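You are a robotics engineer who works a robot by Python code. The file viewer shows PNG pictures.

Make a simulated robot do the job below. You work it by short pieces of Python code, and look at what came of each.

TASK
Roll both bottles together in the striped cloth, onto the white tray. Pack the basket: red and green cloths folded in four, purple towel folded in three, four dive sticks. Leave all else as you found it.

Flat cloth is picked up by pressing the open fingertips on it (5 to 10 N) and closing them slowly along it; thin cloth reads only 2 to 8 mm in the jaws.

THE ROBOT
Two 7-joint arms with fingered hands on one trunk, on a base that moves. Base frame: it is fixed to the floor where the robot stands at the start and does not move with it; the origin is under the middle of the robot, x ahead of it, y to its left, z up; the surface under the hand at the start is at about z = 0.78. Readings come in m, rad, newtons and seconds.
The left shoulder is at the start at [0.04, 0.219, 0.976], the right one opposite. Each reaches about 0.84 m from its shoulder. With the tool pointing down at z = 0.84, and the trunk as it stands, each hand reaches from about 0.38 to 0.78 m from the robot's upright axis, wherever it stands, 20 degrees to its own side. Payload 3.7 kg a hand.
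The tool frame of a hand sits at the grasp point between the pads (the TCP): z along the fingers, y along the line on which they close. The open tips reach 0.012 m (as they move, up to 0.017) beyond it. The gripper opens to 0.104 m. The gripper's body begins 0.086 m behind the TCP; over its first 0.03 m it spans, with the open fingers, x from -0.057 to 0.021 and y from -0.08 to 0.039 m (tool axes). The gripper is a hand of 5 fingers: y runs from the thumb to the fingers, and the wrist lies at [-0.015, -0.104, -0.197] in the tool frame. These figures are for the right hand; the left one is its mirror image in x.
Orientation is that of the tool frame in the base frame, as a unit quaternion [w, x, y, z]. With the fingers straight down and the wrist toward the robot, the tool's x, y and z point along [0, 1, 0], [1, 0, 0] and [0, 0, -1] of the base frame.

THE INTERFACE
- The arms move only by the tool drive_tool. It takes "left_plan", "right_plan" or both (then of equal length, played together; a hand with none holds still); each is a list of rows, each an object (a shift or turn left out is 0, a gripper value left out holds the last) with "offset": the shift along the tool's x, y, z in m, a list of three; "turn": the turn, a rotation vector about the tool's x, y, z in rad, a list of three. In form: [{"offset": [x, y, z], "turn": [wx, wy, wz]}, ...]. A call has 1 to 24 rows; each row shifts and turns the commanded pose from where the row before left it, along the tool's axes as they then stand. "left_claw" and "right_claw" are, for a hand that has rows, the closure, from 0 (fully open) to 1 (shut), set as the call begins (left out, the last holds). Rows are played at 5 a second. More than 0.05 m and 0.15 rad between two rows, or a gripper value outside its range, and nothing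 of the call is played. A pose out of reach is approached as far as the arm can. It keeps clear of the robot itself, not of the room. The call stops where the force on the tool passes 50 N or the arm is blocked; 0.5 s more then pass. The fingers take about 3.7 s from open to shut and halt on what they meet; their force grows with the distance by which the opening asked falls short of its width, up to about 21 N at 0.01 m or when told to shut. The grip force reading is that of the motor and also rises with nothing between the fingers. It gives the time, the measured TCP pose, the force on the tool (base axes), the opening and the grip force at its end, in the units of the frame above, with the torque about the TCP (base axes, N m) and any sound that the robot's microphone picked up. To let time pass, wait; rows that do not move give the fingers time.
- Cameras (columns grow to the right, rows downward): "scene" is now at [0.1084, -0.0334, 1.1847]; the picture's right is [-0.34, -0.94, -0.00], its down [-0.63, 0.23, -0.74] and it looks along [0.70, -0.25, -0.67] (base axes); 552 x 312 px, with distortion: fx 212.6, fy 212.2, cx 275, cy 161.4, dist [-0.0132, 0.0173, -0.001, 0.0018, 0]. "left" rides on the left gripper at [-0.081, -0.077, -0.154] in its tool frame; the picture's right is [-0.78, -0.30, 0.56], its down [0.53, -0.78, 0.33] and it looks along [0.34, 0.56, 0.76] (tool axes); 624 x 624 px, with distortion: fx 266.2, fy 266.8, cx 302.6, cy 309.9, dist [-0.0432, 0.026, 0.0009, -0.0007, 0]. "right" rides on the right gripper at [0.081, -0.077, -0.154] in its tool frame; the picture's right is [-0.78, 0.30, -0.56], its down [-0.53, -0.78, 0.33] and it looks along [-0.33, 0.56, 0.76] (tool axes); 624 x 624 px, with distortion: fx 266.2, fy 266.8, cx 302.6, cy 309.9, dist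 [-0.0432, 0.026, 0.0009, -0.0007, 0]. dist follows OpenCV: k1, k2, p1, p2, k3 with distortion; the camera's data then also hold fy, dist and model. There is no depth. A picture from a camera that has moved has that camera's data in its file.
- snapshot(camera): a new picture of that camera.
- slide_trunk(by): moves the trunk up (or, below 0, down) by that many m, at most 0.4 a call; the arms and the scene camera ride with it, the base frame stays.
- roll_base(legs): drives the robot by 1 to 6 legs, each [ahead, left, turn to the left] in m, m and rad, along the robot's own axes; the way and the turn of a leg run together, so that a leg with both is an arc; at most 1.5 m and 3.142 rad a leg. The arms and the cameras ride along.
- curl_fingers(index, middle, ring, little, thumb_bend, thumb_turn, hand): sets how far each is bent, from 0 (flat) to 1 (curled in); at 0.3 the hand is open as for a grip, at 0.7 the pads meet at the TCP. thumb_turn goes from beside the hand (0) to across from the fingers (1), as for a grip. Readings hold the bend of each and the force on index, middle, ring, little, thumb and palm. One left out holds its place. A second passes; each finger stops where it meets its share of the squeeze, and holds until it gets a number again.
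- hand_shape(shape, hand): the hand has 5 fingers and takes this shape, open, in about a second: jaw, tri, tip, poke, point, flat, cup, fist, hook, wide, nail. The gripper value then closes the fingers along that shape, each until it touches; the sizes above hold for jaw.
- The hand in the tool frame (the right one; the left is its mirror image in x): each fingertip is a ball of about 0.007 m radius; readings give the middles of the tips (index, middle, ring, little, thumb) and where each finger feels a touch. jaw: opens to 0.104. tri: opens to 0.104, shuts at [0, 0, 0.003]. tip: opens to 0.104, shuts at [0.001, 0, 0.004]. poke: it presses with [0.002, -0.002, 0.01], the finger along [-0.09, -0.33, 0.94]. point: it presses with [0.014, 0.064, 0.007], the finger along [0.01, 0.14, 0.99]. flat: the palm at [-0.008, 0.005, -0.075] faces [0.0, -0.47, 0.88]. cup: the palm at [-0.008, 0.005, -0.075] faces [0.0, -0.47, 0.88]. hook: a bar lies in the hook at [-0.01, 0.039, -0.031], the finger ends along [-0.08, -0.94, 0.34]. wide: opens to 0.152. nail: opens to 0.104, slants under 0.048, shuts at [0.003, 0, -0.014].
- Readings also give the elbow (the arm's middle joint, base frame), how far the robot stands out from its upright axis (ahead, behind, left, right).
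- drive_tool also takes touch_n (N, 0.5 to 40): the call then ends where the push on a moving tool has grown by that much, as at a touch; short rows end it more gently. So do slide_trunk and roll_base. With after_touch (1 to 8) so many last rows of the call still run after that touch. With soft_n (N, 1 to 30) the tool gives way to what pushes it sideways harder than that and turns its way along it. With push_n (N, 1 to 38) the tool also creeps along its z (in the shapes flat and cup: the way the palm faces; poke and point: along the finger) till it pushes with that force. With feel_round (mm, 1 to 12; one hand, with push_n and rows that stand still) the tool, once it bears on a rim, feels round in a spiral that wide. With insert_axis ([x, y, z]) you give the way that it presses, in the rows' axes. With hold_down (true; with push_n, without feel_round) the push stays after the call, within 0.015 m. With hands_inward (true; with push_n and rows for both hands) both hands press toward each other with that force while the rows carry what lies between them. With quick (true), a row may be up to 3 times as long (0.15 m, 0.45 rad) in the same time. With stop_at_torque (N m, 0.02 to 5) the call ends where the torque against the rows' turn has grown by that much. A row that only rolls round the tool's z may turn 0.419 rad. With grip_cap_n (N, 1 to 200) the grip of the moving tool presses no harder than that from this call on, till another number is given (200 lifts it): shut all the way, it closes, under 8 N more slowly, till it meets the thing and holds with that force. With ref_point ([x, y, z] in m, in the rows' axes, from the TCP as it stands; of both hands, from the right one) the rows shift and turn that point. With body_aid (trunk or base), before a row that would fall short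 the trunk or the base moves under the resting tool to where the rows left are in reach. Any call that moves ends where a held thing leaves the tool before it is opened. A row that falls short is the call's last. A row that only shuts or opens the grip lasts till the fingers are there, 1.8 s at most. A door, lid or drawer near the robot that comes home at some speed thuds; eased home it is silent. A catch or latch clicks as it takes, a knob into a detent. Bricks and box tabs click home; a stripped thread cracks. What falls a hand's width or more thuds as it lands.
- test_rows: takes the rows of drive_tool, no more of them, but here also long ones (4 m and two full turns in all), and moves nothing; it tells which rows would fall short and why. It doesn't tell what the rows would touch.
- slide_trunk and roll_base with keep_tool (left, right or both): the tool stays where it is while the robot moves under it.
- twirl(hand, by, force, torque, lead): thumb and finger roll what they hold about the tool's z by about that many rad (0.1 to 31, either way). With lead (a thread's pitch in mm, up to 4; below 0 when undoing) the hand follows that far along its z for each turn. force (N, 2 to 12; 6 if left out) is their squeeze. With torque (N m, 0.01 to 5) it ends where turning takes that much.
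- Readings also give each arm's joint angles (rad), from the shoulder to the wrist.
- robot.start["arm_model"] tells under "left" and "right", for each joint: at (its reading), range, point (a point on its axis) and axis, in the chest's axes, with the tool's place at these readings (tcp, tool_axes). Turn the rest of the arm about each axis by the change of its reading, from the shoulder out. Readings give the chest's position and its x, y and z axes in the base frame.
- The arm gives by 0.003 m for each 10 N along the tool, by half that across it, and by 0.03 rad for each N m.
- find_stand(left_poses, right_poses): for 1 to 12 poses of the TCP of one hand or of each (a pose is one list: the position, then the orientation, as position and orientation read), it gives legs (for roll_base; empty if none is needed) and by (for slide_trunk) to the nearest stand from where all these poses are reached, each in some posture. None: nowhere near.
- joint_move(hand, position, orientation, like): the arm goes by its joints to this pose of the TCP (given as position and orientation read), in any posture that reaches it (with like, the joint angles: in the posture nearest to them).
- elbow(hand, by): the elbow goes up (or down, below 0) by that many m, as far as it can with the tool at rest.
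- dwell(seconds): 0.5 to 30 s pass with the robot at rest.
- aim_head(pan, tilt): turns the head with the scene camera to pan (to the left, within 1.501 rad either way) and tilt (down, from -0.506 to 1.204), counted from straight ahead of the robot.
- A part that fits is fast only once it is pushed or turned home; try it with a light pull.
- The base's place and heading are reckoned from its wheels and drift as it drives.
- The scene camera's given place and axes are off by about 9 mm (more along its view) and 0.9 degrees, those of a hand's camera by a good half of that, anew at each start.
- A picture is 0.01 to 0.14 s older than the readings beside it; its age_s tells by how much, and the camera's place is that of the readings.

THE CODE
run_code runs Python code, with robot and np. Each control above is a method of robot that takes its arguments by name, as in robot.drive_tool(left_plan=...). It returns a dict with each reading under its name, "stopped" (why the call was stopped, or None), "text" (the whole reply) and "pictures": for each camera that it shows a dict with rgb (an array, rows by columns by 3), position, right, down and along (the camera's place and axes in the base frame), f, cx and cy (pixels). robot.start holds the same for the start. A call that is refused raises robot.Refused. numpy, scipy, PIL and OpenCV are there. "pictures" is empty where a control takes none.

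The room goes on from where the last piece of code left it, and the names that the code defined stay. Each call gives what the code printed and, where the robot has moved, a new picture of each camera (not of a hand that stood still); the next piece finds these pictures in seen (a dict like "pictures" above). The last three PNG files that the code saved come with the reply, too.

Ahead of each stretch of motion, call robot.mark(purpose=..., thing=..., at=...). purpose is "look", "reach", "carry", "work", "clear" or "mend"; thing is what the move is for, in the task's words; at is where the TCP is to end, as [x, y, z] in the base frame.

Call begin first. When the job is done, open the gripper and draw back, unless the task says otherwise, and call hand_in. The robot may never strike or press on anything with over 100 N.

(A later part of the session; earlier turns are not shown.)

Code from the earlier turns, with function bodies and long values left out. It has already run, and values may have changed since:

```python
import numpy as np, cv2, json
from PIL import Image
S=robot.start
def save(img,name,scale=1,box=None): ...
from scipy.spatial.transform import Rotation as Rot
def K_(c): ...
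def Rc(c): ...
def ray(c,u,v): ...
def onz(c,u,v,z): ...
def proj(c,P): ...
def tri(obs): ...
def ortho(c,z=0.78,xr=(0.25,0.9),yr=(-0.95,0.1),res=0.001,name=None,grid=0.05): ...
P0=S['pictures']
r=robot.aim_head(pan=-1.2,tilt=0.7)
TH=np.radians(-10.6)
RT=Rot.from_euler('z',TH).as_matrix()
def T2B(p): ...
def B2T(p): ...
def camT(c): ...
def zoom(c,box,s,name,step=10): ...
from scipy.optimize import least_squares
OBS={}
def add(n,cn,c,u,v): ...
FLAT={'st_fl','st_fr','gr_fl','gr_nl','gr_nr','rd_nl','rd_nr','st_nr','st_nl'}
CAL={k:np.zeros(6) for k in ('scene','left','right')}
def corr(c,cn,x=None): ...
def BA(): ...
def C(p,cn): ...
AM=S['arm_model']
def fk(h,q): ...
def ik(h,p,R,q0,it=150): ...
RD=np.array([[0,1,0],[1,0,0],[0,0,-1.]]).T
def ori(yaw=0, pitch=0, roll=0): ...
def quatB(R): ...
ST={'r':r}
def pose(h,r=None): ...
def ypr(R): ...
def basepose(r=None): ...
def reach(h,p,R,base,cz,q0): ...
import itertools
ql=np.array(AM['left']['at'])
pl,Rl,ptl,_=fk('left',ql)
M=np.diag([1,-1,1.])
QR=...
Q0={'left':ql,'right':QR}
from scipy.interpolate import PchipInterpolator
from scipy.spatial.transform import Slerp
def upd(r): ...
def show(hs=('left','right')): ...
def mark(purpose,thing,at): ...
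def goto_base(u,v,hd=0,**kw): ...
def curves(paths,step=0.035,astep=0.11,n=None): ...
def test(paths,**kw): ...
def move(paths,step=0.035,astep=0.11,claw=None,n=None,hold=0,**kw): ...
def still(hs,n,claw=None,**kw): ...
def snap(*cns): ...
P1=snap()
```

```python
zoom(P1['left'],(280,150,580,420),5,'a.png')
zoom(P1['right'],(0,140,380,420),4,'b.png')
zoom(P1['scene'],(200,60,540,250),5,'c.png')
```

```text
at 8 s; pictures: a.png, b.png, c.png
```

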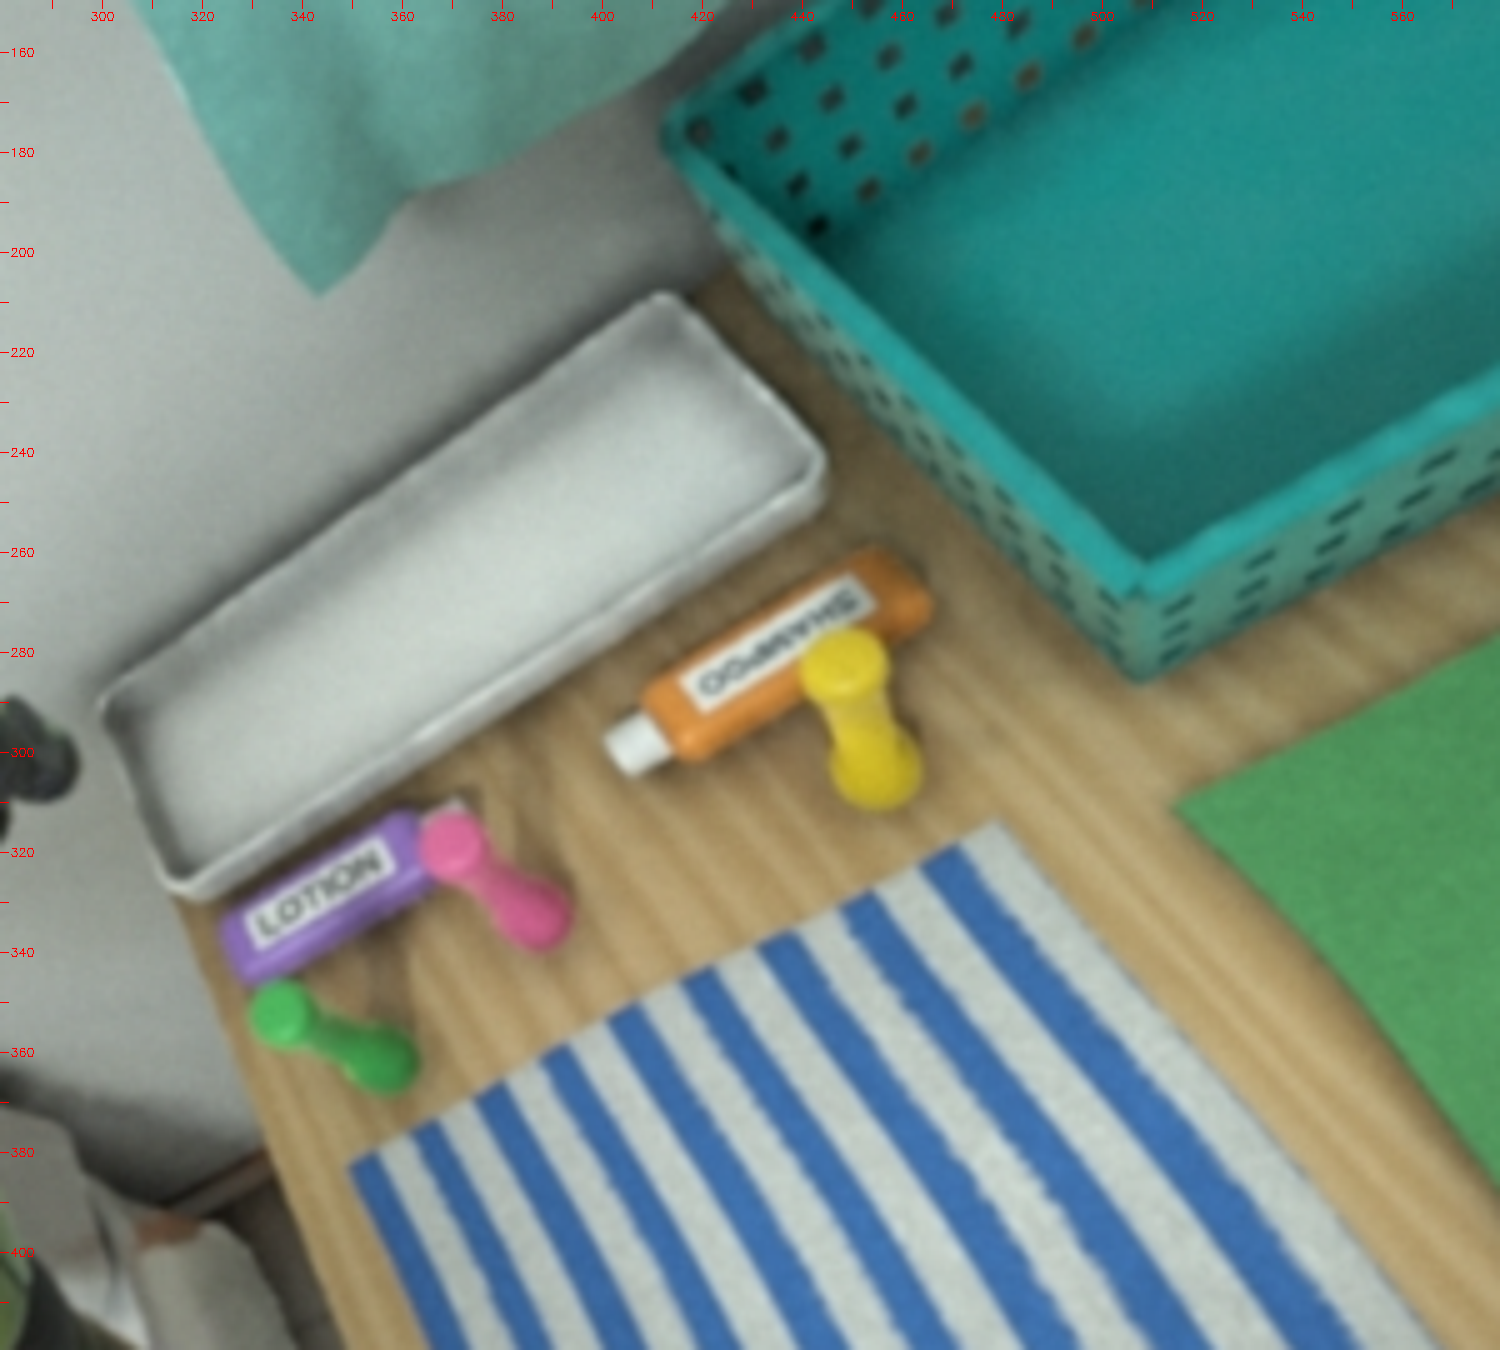

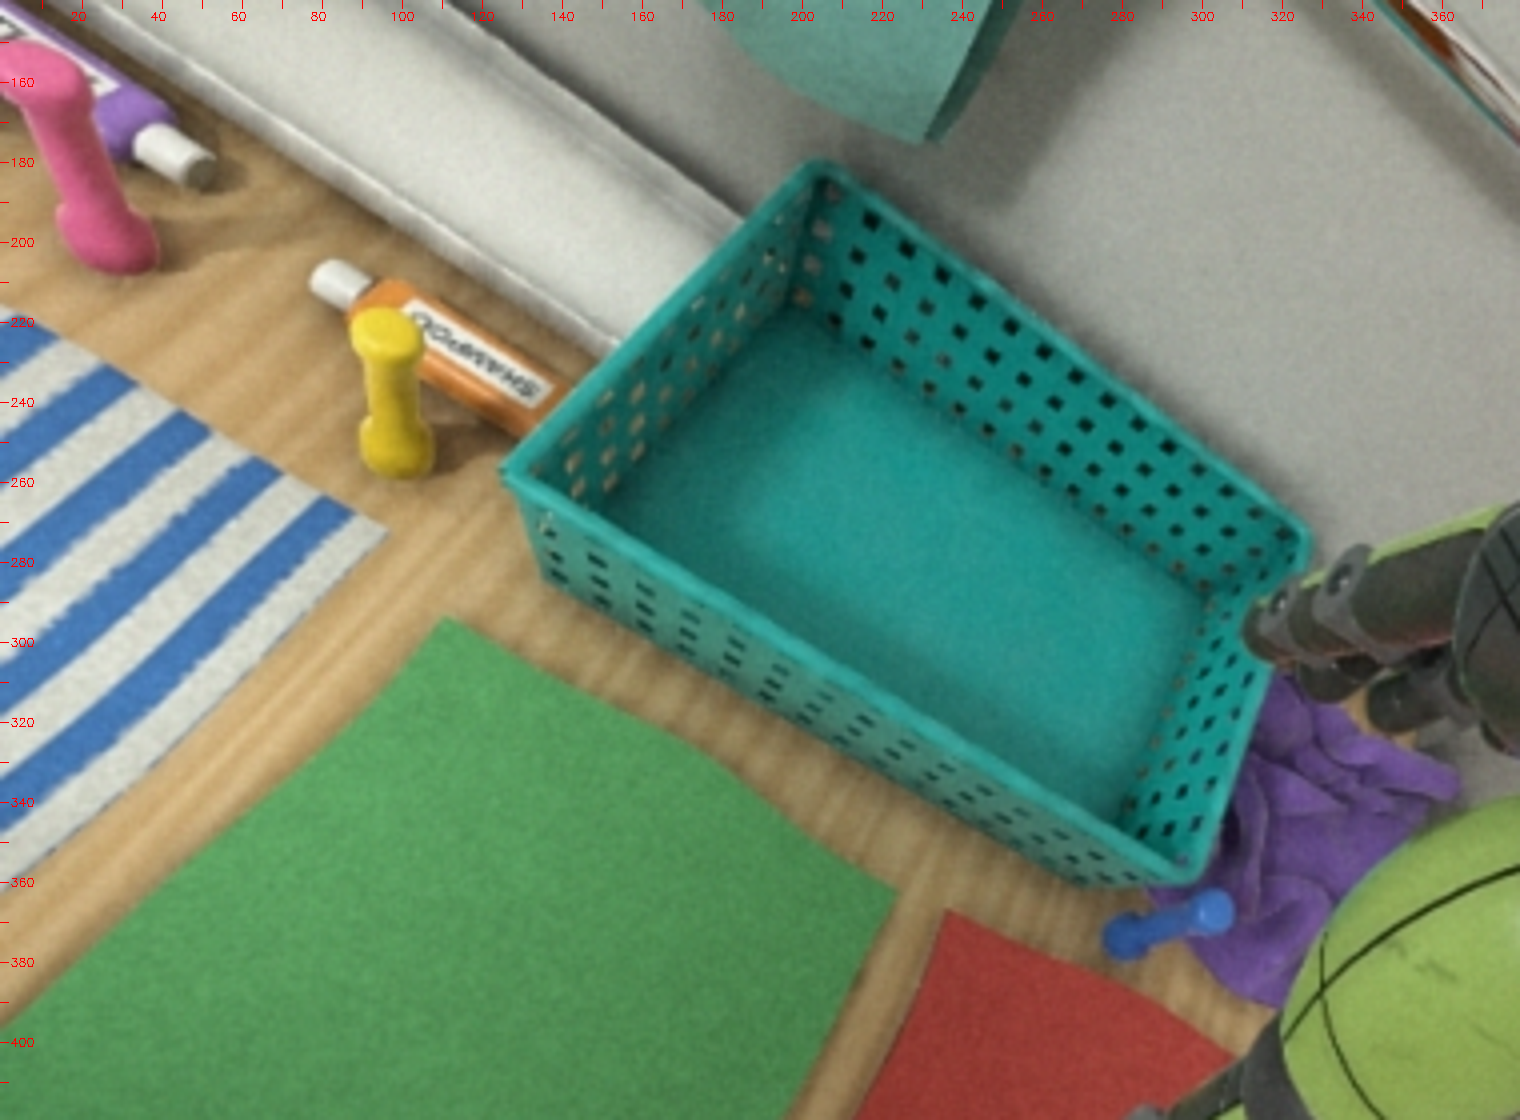

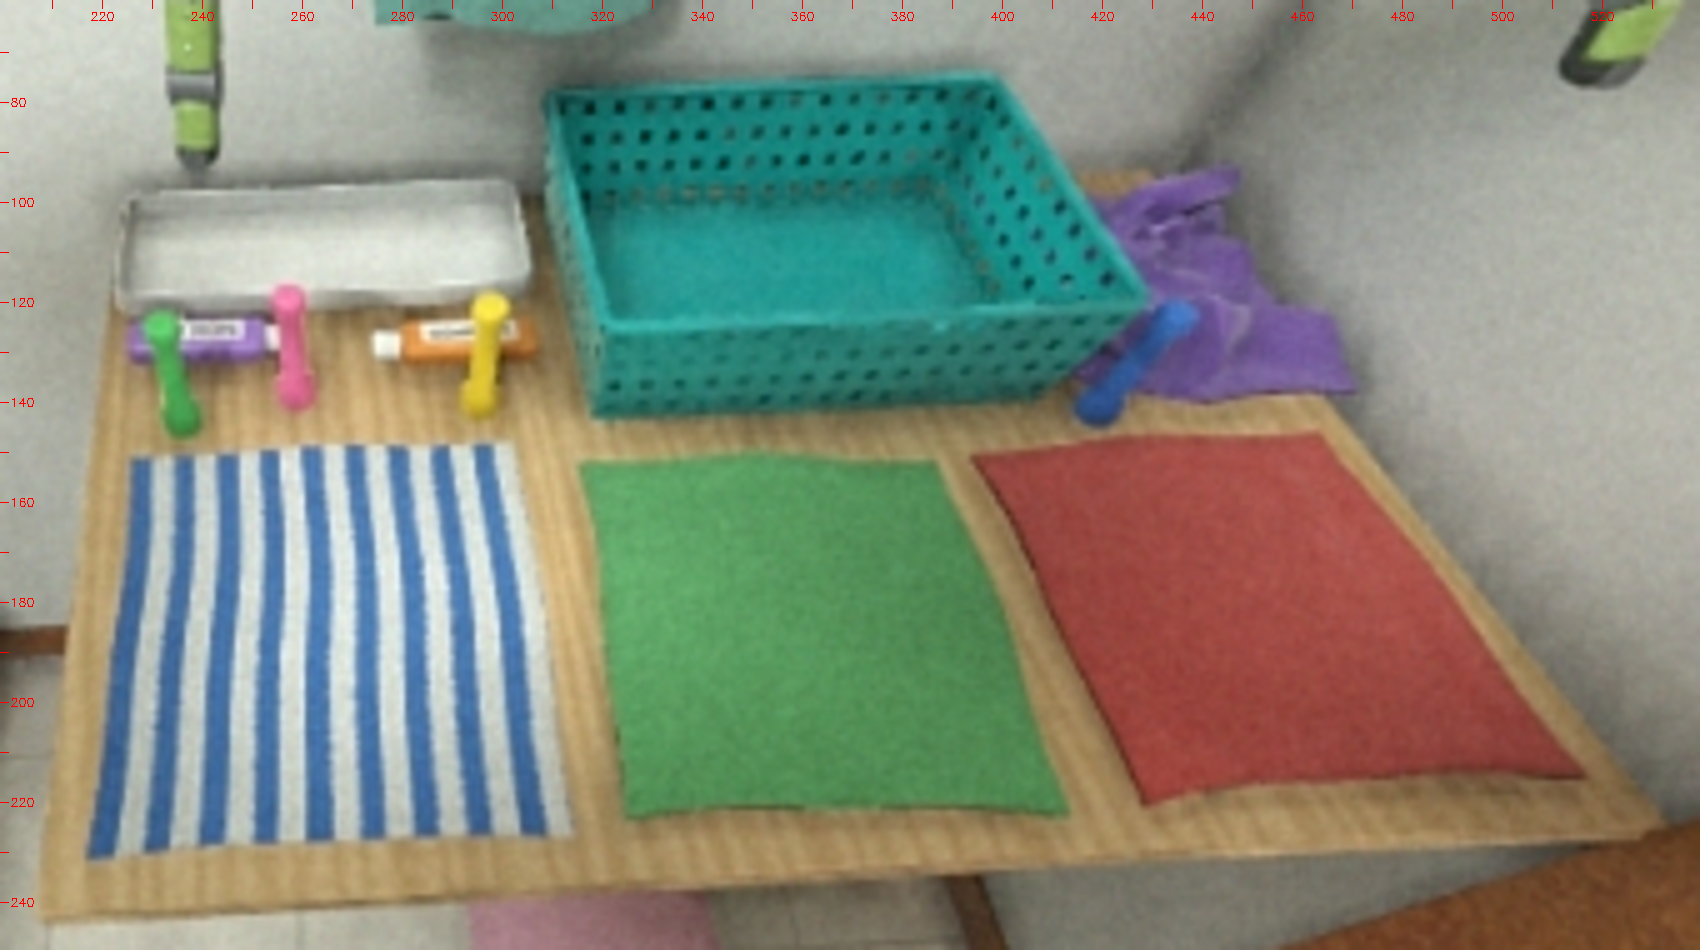

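```python
D1={'st_fl':dict(left=(349,382.5),scene=(225.5,151)),
'st_fr':dict(left=(479,313),right=(97,272.5),scene=(302,148)),
'g_top':dict(left=(336.5,353.5),scene=(232,125.5)),
'g_bot':dict(left=(356,361.5),scene=(235.8,143)),
'p_top':dict(left=(370,319),scene=(257.4,120)),
'p_bot':dict(left=(386.5,332.5),right=(26,199),scene=(258.5,137.5)),
'y_top':dict(left=(449,284),right=(96,224.5),scene=(297.7,122)),
'y_bot':dict(left=(454.5,303),right=(98.5,250.5),scene=(295.3,139.5)),
'sh_cap':dict(left=(407,298.5),right=(84.5,210.5),scene=(277,128.5)),
'b_flb':dict(left=(507.5,286.5),right=(134.5,284),scene=(317.5,143)),
'b_flt':dict(left=(507,266),right=(127,258),scene=(320,123.5)),
'b_blt':dict(left=(414,175.5),right=(204,181),scene=(309.5,78.5)),
'b_brt':dict(right=(325.5,274),scene=(398.5,75)),
'b_frt':dict(right=(297,358.5),scene=(428,119.5)),
'gr_fl':dict(left=(513.5,310.5),right=(110.5,293.5),scene=(315.3,152)),
'gr_fr':dict(right=(223.5,362),scene=(387,151.5)),
'gr_nl':dict(scene=(324.5,223)),'gr_nr':dict(right=(141,497),scene=(413.5,222.5)),
'rd_fl':dict(right=(236,366.5),scene=(394,150.5)),
'rd_nl':dict(right=(173.5,501),scene=(428.5,220.5)),'rd_nr':dict(right=(292.5,535),scene=(517,214.5)),
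'st_nr':dict(scene=(314.5,226.5)),'st_nl':dict(left=(420,560),scene=(216.5,231.5)),
'bl_top':dict(right=(302.5,367.5),scene=(434.5,123.5)),'bl_bot':dict(right=(281,373.5),scene=(419,140.5)),
}
for n,d in D1.items():
    for cn,(u,v) in d.items(): add(n,cn,P1[cn],u,v)
FLAT|={'gr_fr','rd_fl'}
for cn in P0: P0[cn]['old']=True
def BA2():
    names=list(OBS); p0=[tri([(c,u,v) for cn,c,u,v in OBS[n]])[0] for n in names]
    def f(x):
        cal={'scene':x[:6],'left':x[6:12],'right':x[12:18]}; h=x[18]; res=[]
        res+=list(x[:3]/0.006)+list(x[3:6]/0.01)+list(x[6:9]/0.004)+list(x[9:12]/0.006)+list(x[12:15]/0.004)+list(x[15:18]/0.006)+[(h-0.782)/0.005]+list(x[19:22]/[0.004,0.004,0.005])
        Rz=Rot.from_euler('z',x[21]).as_matrix(); cc={}
        for i,n in enumerate(names):
            p=x[22+3*i:25+3*i]
            for cn,c,u,v in OBS[n]:
                if id(c) not in cc: cc[id(c)]=corr(c,cn,cal[cn])
                pp=Rz@p+[x[19],x[20],0] if c.get('old') else p
                res+=list((proj(cc[id(c)],pp)[0]-[u,v])/0.7)
            if n in FLAT: res.append((p[2]-h)/0.001)
        return np.array(res)
    s=least_squares(f,np.r_[np.zeros(18),0.78,0,0,0,np.ravel(p0)],loss='soft_l1',x_scale=0.01,max_nfev=25)
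    x=s.x; CAL.update(scene=x[:6],left=x[6:12],right=x[12:18]); print(CAL,'h',x[18],x[19:22],'rms',np.sqrt(np.mean(s.fun**2)))
    return {n:B2T(x[22+3*i:25+3*i]) for i,n in enumerate(names)}
PT=BA2()
print({n:p.round(3).tolist() for n,p in PT.items()})
def tips(h,r=None):
    r=r or ST['r']; p,R=pose(h,r); return p+np.array(r[h+'_fingertips'])@R.T
def dots(c,pts,s=1,box=None,rad=0.007):
    im=Image.fromarray(np.asarray(c['rgb']).astype(np.uint8)); box=box or (0,0,im.width,im.height); im=im.crop(box)
    im=np.array(im.resize((int(im.width*s),int(im.height*s)),Image.BICUBIC))
    for p,(u,v) in zip(pts,proj(c,pts)):
        d=(np.array(p)-c['position'])@c['along']
        if d>0.02: cv2.circle(im,(int((u-box[0]+.5)*s),int((v-box[1]+.5)*s)),max(1,int(s*c['f']*rad/d)),(255,0,0),1)
    return im
a=dots(C(P1,'left'),tips('left'),3,(200,260,400,490)); b=dots(C(P1,'right'),tips('right'),3,(230,260,430,490))
Image.fromarray(np.hstack([a,b])).save('a.png')
ortho(C(P1,'left'),z=0.797,xr=(0.68,0.98),yr=(-0.28,0.15),name='b.png',res=0.0004,grid=0.02)
# towel bar, towel
L,Rr,Sc=C(P1,'left'),C(P1,'right'),C(P1,'scene')
print('towel bl',tri([(L,343.5,208),(Sc,274.5,64.5)]),'bar at towel right', tri([(Rr,291,74),(C(P0,'right'),560,25)]))
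def onplane(c,u,v,ax,val):
    o,d=ray(c,u,v); return o+d*(val-o[ax])/d[ax]
print('mount L',onplane(L,224,112,0,0.975),'mount R',onplane(Rr,441,208,0,0.975),'switch',onplane(Rr,463,500,1,-0.79),onplane(Rr,463,538,1,-0.79))
```

```text
{'scene': array([ 0.0104,  0.0016,  0.0006, -0.005 ,  0.0016,  0.0009]), 'left': array([ 0.0013, -0.0036, -0.0037, -0.0011, -0.0039, -0.0088]), 'right': array([ 0.0001, -0.0013, -0.0028, -0.0022, -0.005 ,  0.0019])} h 0.7782337631707346 [-0.001   0.0007 -0.0056] rms 0.5961506911817105
{'st_fl': [0.703, 0.087, 0.778], 'st_fr': [0.704, -0.182, 0.778], 'g_top': [0.732, 0.052, 0.872], 'g_bot': [0.732, 0.052, 0.787], 'p_top': [0.756, -0.029, 0.871], 'p_bot': [0.754, -0.029, 0.787], 'y_top': [0.737, -0.161, 0.874], 'y_bot': [0.739, -0.161, 0.787], 'sh_cap': [0.792, -0.097, 0.791], 'b_flb': [0.722, -0.242, 0.779], 'b_flt': [0.711, -0.23, 0.884], 'b_blt': [0.954, -0.229, 0.887], 'gr_fl': [0.682, -0.224, 0.779], 'gr_nl': [0.431, -0.212, 0.778], 'gr_nr': [0.421, -0.459, 0.779], 'rd_nl': [0.426, -0.506, 0.778], 'rd_nr': [0.433, -0.756, 0.778], 'st_nr': [0.426, -0.183, 0.778], 'st_nl': [0.424, 0.088, 0.778], 'tr_fl': [0.85, 0.108, 0.799], 'tr_bl': [0.953, 0.105, 0.806], 'tr_fr': [0.838, -0.208, 0.808], 'tr_br': [0.952, -0.207, 0.806], 'b_brt': [0.955, -0.572, 0.889], 'b_frt': [0.72, -0.581, 0.88], 'gr_fr': [0.673, -0.472, 0.778], 'rd_fl': [0.677, -0.5, 0.778], 'bl_top': [0.715, -0.607, 0.867], 'bl_bot': [0.712, -0.602, 0.785]}
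towel bl (array([ 0.9047, -0.0944,  0.9751]), [0.0006541421870819475, 0.0006541421870819158]) bar at towel right (array([ 0.9157, -0.2935,  1.1717]), [0.0015587244684357212, 0.0015587244684356109])
mount L [ 0.975  -0.0414  1.1735] mount R [ 0.975  -0.6058  1.1757] switch [ 0.5627 -0.79    1.0967] [ 0.5211 -0.79    1.0948]
at 8 s; pictures: a.png, b.png
```

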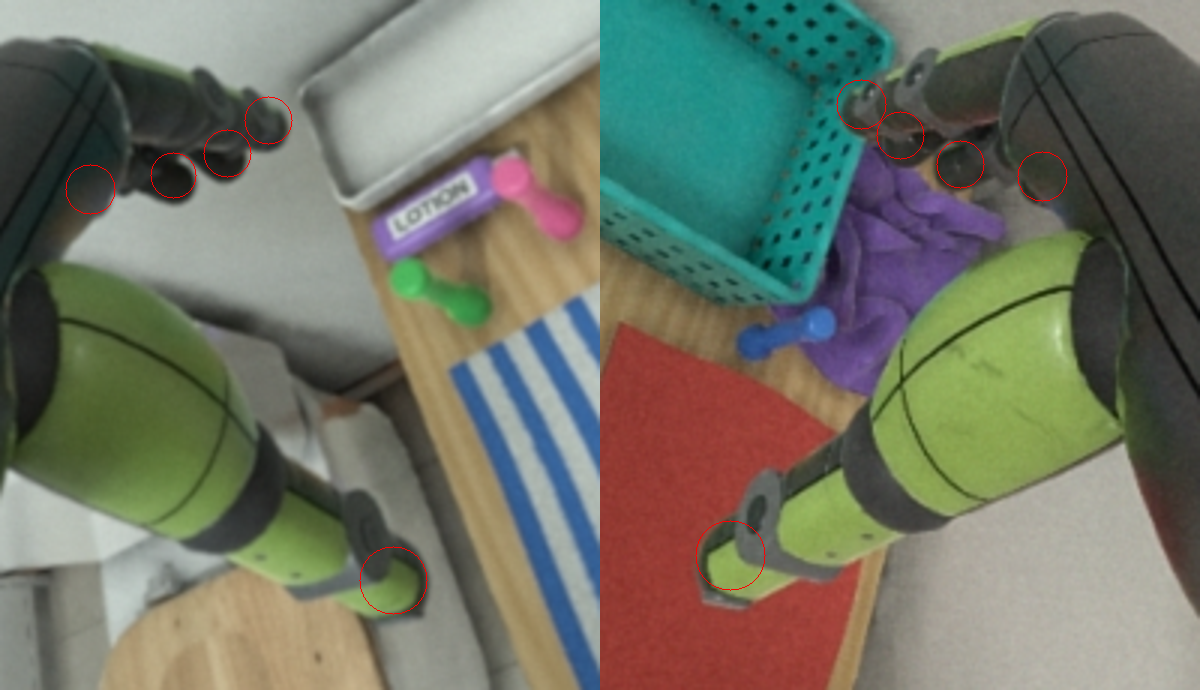

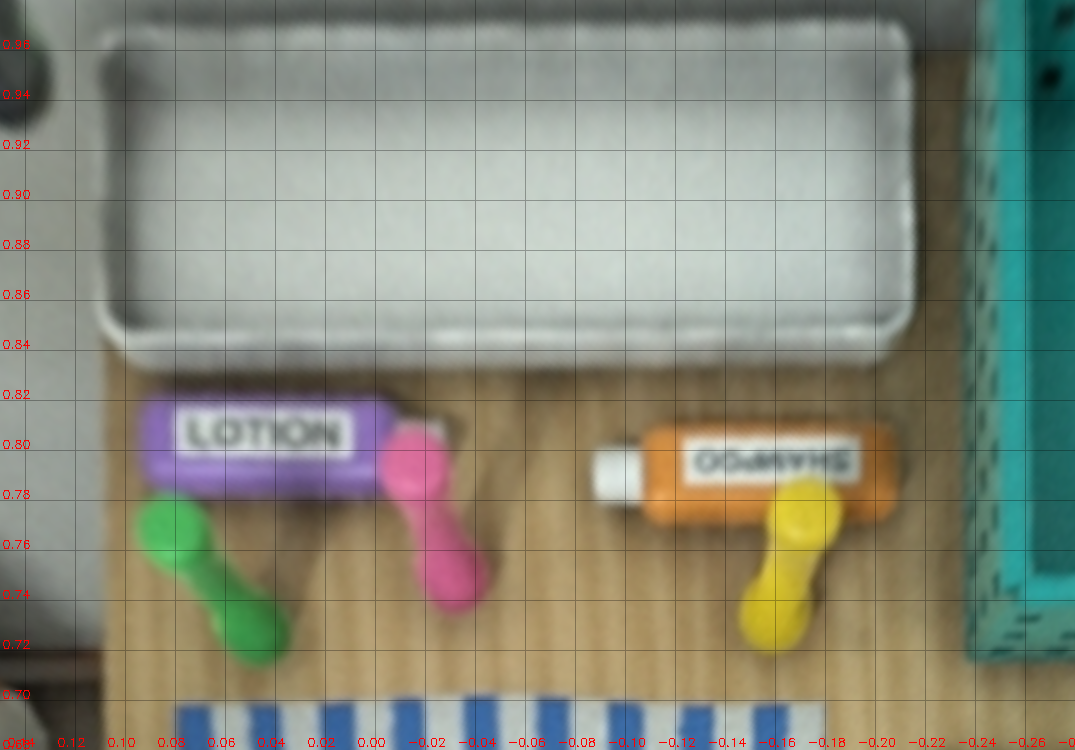

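```python
mark('reach','lotion bottle',[0.803,0.012,0.79])
pa={'left':[([0.78,0.010,0.98],ori(0,-4,0)),([0.802,0.012,0.885],ori(0,-6,0))]}
test(pa)
move(pa,step=0.03,claw=0.56)
show(['left']); print(ST['r']['left_fingertips'],ST['r']['left_bend'])
P=snap('left','scene')
ortho(C(P,'left'),z=0.797,xr=(0.68,0.98),yr=(-0.28,0.15),name='b.png',res=0.0004,grid=0.02)
Image.fromarray(dots(C(P,'scene'),tips('left'),5,(190,30,350,170))).save('a.png')
```

```text
11 rows: every row is in reach
left fingertips at the last pose, as now bent (base frame): [[0.845, -0.151, 0.877], [0.849, -0.135, 0.876], [0.854, -0.118, 0.88], [0.855, -0.103, 0.899], [0.732, -0.124, 0.89]]
  > left joints allow a turn about the tool's z of: [0.873, -0.698]
left [0.8014 0.0136 0.8865] [-0.3 -5.8  0.2] F [-0.2  0.1  0.1] w 0.0466 g 0.1 ff [0.0, 0.0, 0.1, 0.0, 0.0, 0.0] q [1.405, 0.188, -1.531, 0.929, 1.028, -1.093, 0.855] el [0.49 0.21 1.12]
base [ 0.1359 -0.0471 -0.1143] chest z 1.1752 t 11.7 out [0.74, 0.34, 0.32, 0.58]
[[-0.0063, 0.0299, 0.0039], [0.0105, 0.0297, 0.0038], [0.0273, 0.0317, 0.0], [0.0423, 0.0328, -0.0111], [-0.0001, -0.03, 0.0031]] [0.52, 0.52, 0.52, 0.52, 0.51, 1.0]
at 12 s; pictures: scene, left, b.png, a.png
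```

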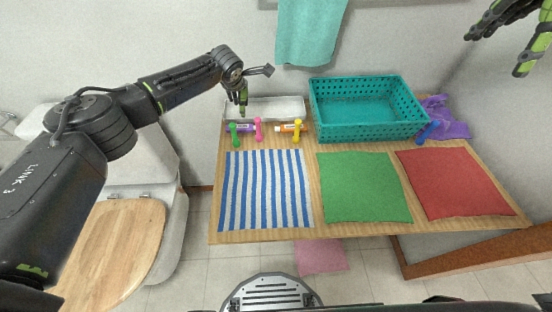

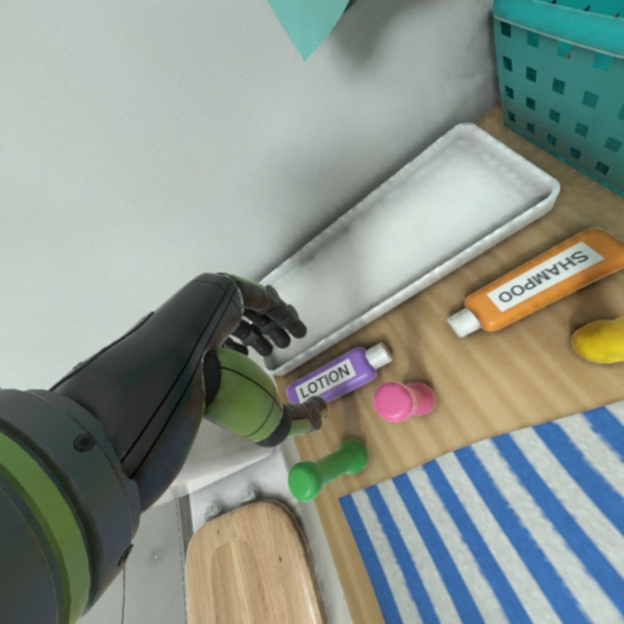

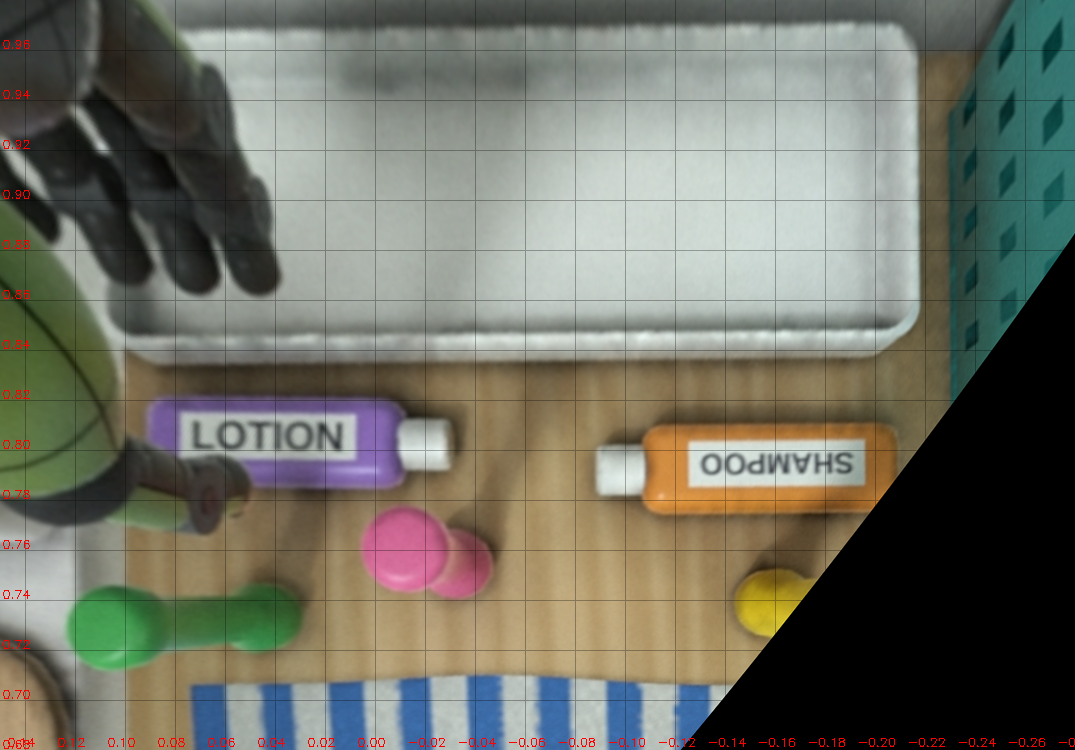

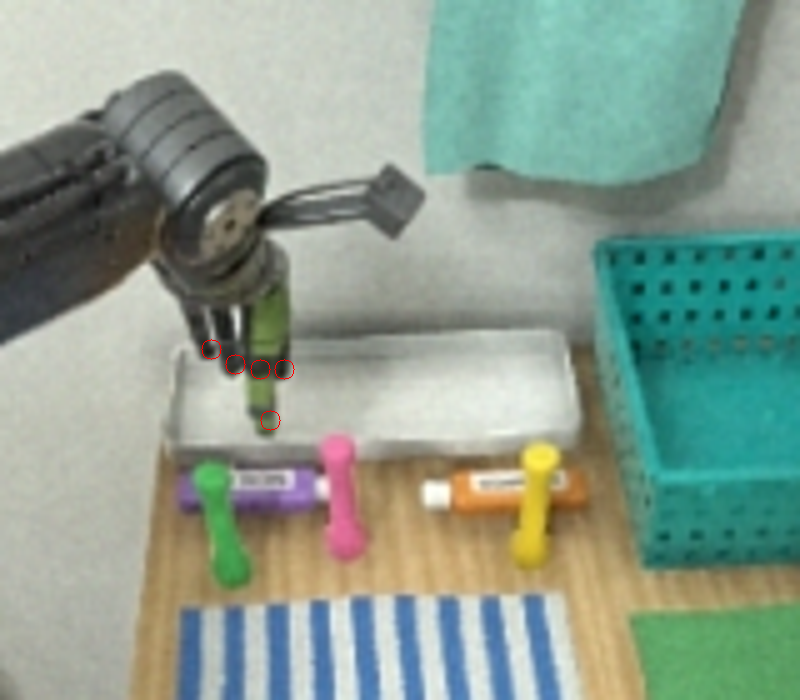

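```python
move({'left':[([0.800,0.009,0.825],ori(0,-3,0))]},step=0.02,claw=0.58)
move({'left':[[0.800,0.009,0.811],[0.798,0.009,0.802],[0.793,0.009,0.792]]},step=0.006,touch_n=5)
show(['left'])
P=snap('left')
save(P['left']['rgb'],'a.png',3,(180,220,520,520))
```

```text
> left joints allow a turn about the tool's z of: [0.873, -0.698]
STOPPED: stopped in row 6 (left hand): the force on the tool changed by as much as was asked; the commanded pose now lies on the row's line, as far along as the tool got
  > left joints allow a turn about the tool's z of: [0.698, -0.698] | stopped in row 6 (left hand): the force on the tool changed by as much as was asked; the commanded pose now lies on the row's line, as far along as the tool got
left [0.7997 0.0076 0.8065] [ 0.1 -3.  -0. ] F [-1.6  0.1  2.3] w 0.0436 g 0.0 ff [0.1, 2.5, 0.0, 0.1, 0.0, 0.0] q [1.279, 0.141, -1.595, 0.843, 0.911, -0.922, 0.942] el [0.48 0.2  1.08]
base [ 0.1359 -0.0471 -0.1143] chest z 1.1741 t 14.9 out [0.73, 0.34, 0.31, 0.58]
at 15 s; pictures: scene, left, a.png
```

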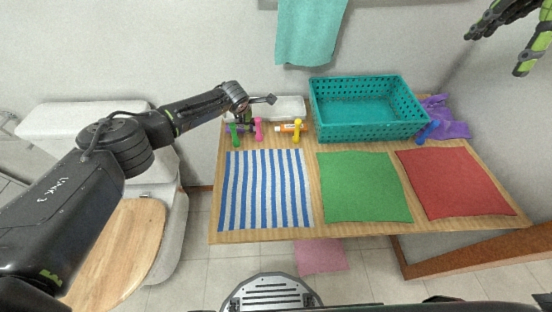

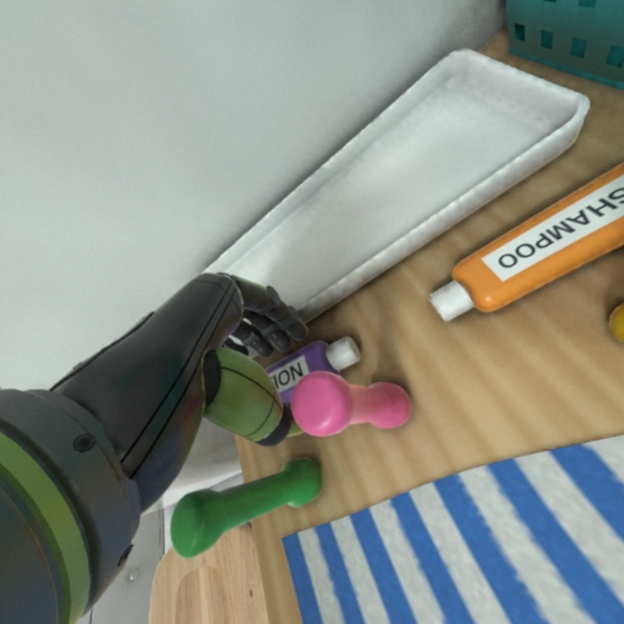

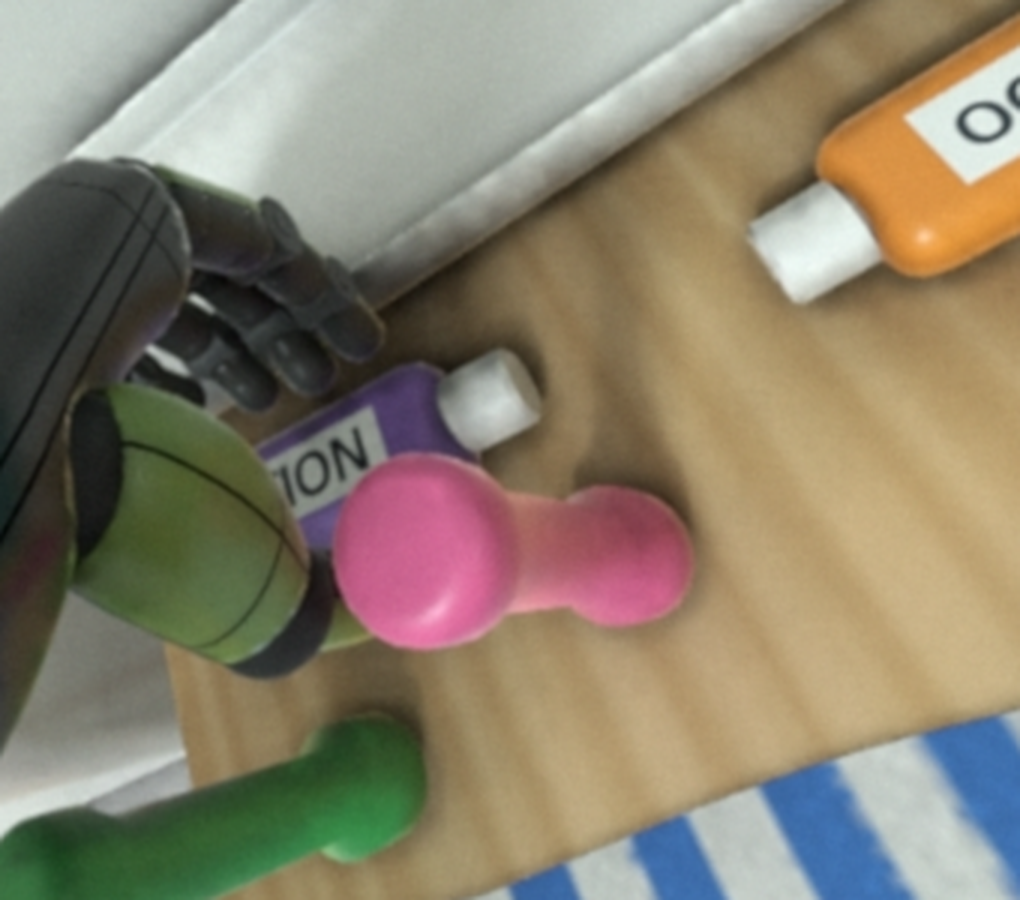

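```python
print([l for l in ST['r']['text'].split('\n') if 'touch' in l])
move({'left':[[0.794,0.009,0.801],[0.789,0.009,0.792]]},step=0.004,touch_n=6)
show(['left']); print([l for l in ST['r']['text'].split('\n') if 'touch' in l])
if pose('left')[0][2]<0.797:
    still(['left'],1,claw=1,grip_cap_n=10); show(['left'])
P=snap('left')
save(P['left']['rgb'],'a.png',3,(180,220,520,520))
```

```text
['left_touch: [-, [0.0107, 0.0431, 0.0014], -, -, -]']
STOPPED: stopped in row 4 (left hand): the force on the tool changed by as much as was asked; the commanded pose now lies on the row's line, as far along as the tool got
  > left joints allow a turn about the tool's z of: [0.873, -0.698] | stopped in row 4 (left hand): the force on the tool changed by as much as was asked; the commanded pose now lies on the row's line, as far along as the tool got
left [0.7978 0.0094 0.8058] [-0.1 -2.6  0.1] F [-0.3  0.   2.3] w 0.0447 g 0.1 ff [0.0, 1.7, 0.0, 0.0, 0.0, 0.0] q [1.276, 0.159, -1.593, 0.874, 0.892, -0.923, 0.958] el [0.48 0.2  1.08]
base [ 0.1359 -0.0471 -0.1143] chest z 1.174 t 16.3 out [0.73, 0.34, 0.31, 0.58]
['left_touch: [-, [0.0124, 0.0452, -0.0001], -, -, -]']
at 16 s; pictures: scene, a.png
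```

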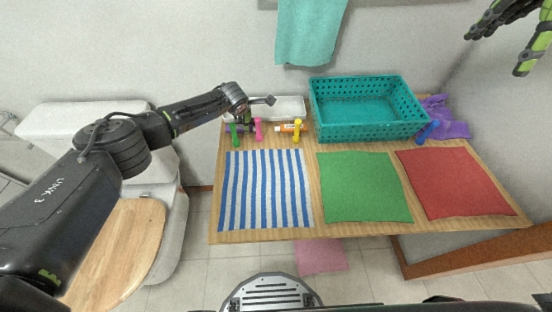

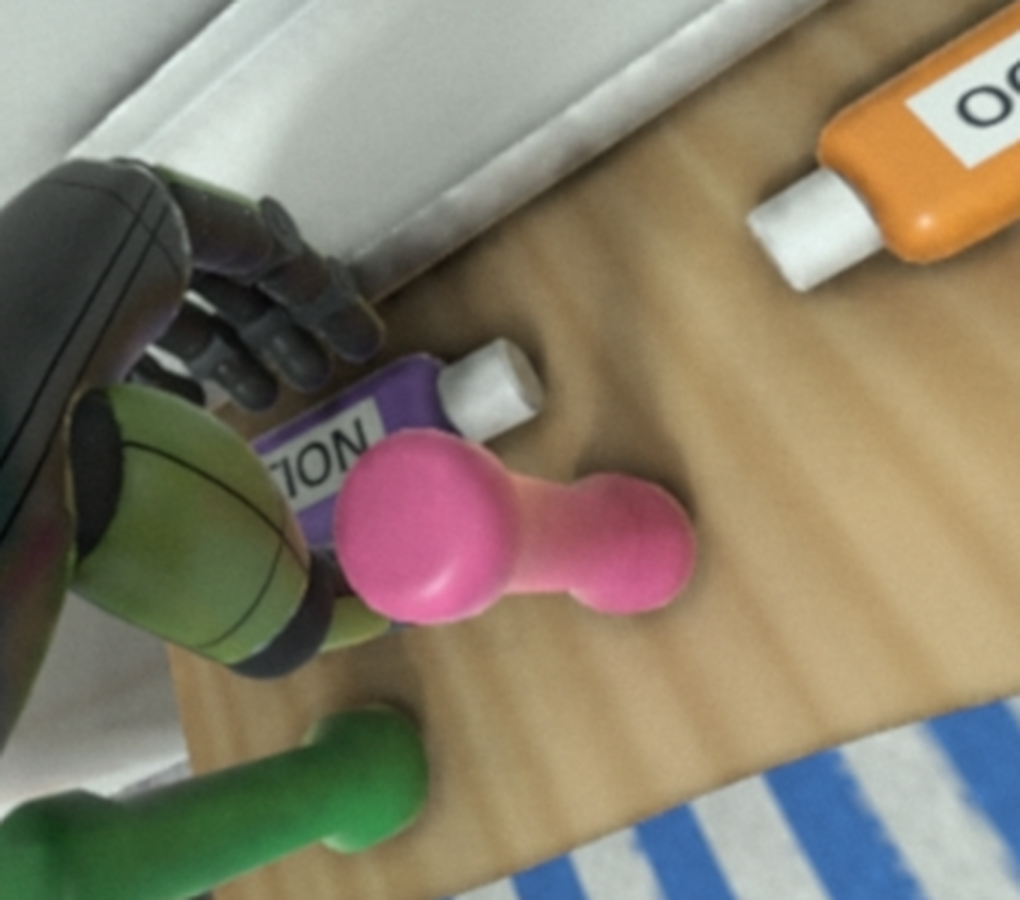

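```python
move({'left':[[0.792,0.010,0.8045],[0.784,0.010,0.7955]]},step=0.004,touch_n=6)
show(['left']); print([l for l in ST['r']['text'].split('\n') if 'touch' in l])
if pose('left')[0][2]<0.7985:
    still(['left'],1,claw=1,grip_cap_n=10); show(['left']); print([l for l in ST['r']['text'].split('\n') if 'touch' in l])
P=snap('left')
save(P['left']['rgb'],'a.png',3,(180,220,520,520))
```

```text
> left joints allow a turn about the tool's z of: [0.873, -0.698]
left [0.7831 0.0111 0.7946] [ 0.4 -3.3 -0.4] F [-0.1  0.1  0.1] w 0.0444 g 0.0 ff [0.0, 0.1, 0.0, 0.0, 0.0, 0.1] q [1.253, 0.195, -1.599, 0.955, 0.857, -0.939, 1.021] el [0.47 0.21 1.08]
base [ 0.1359 -0.0471 -0.1143] chest z 1.1741 t 17.9 out [0.72, 0.34, 0.33, 0.58]
[]
  > left joints allow a turn about the tool's z of: [0.873, -0.698]
left [0.7833 0.0111 0.795 ] [ 0.4 -3.2 -0.5] F [0.1 0.2 0.1] w 0.0328 g 10.0 ff [5.4, 2.1, 1.2, 0.4, 8.9, 0.0] q [1.253, 0.195, -1.599, 0.955, 0.857, -0.939, 1.021] el [0.47 0.21 1.08]
base [ 0.1359 -0.0471 -0.1143] chest z 1.1741 t 19.3 out [0.71, 0.34, 0.33, 0.58]
['left_touch: [[-0.006, 0.0169, 0.0044], [0.0109, 0.0172, 0.0038], [0.0277, 0.0174, 0.0007], -, [-0.0006, -0.0191, 0.0024]]']
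at 19 s; pictures: scene, left, a.png
```

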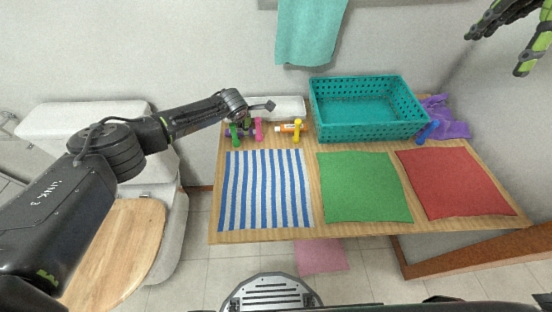

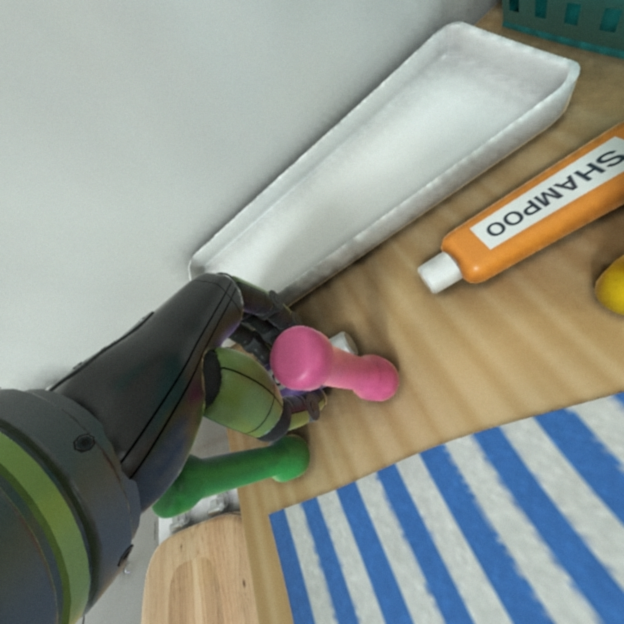

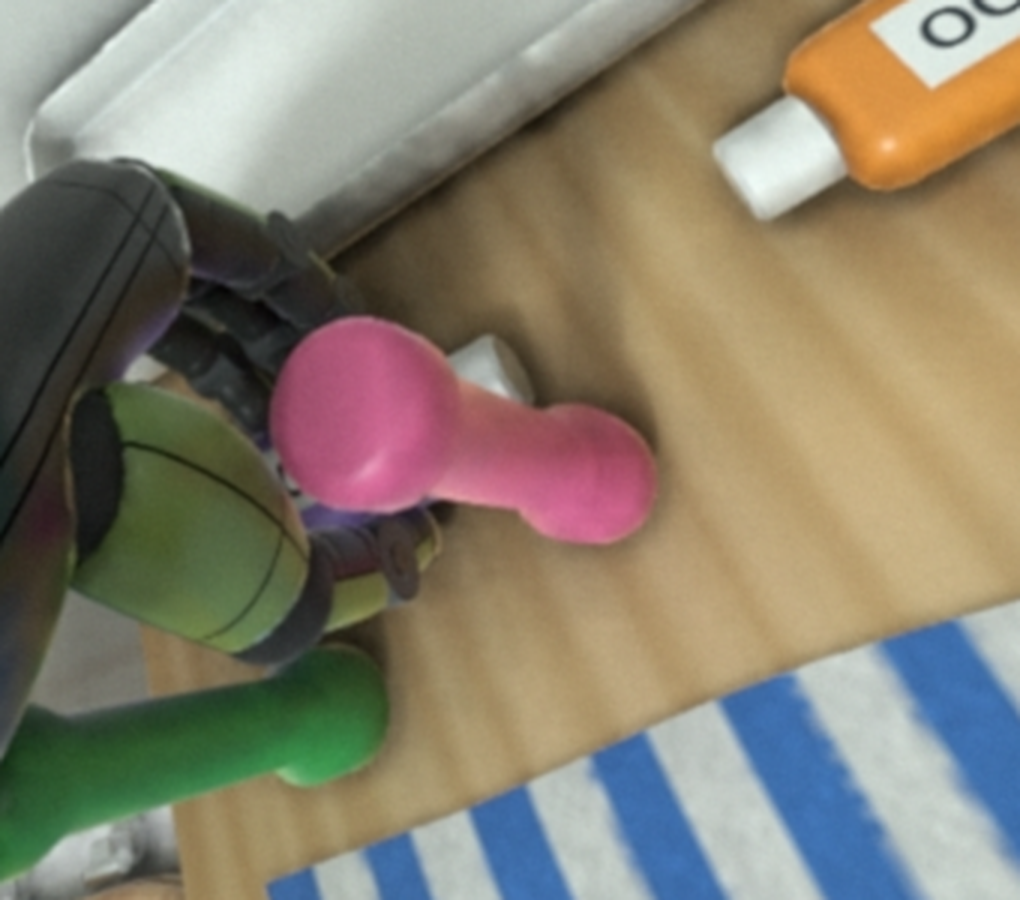

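```python
mark('carry','lotion bottle',[0.535,-0.0075,0.797])
pa={'left':[([0.792,0.011,0.825],ori(0,-3,0)),[0.797,0.011,0.895],[0.765,0.010,0.93],[0.66,0.0,0.92],[0.55,-0.007,0.85],[0.535,-0.0075,0.815]]}
move(pa,step=[0.015,0.025,0.025,0.035,0.035,0.02])
show(['left'])
P=snap('left','scene')
ortho(C(P,'left'),z=0.810,xr=(0.4,0.8),yr=(-0.25,0.15),name='b.png',res=0.0004,grid=0.02)
ortho(C(P,'left'),z=0.778,xr=(0.4,0.8),yr=(-0.25,0.15),name='a.png',res=0.0004,grid=0.02)
```

```text
> left joints allow a turn about the tool's z of: [1.222, -1.571]
left [ 0.5349 -0.0074  0.8141] [-0.1 -3.   0.1] F [ 0.  -0.1 -0.7] w 0.0315 g 10.3 ff [5.7, 2.3, 1.4, 0.0, 9.3, 0.0] q [1.213, 0.466, -1.765, 2.063, 0.522, -1.497, 1.726] el [0.45 0.3  1.07]
base [ 0.1359 -0.0471 -0.1143] chest z 1.1746 t 23.1 out [0.52, 0.34, 0.41, 0.58]
at 23 s; pictures: scene, left, b.png, a.png
```

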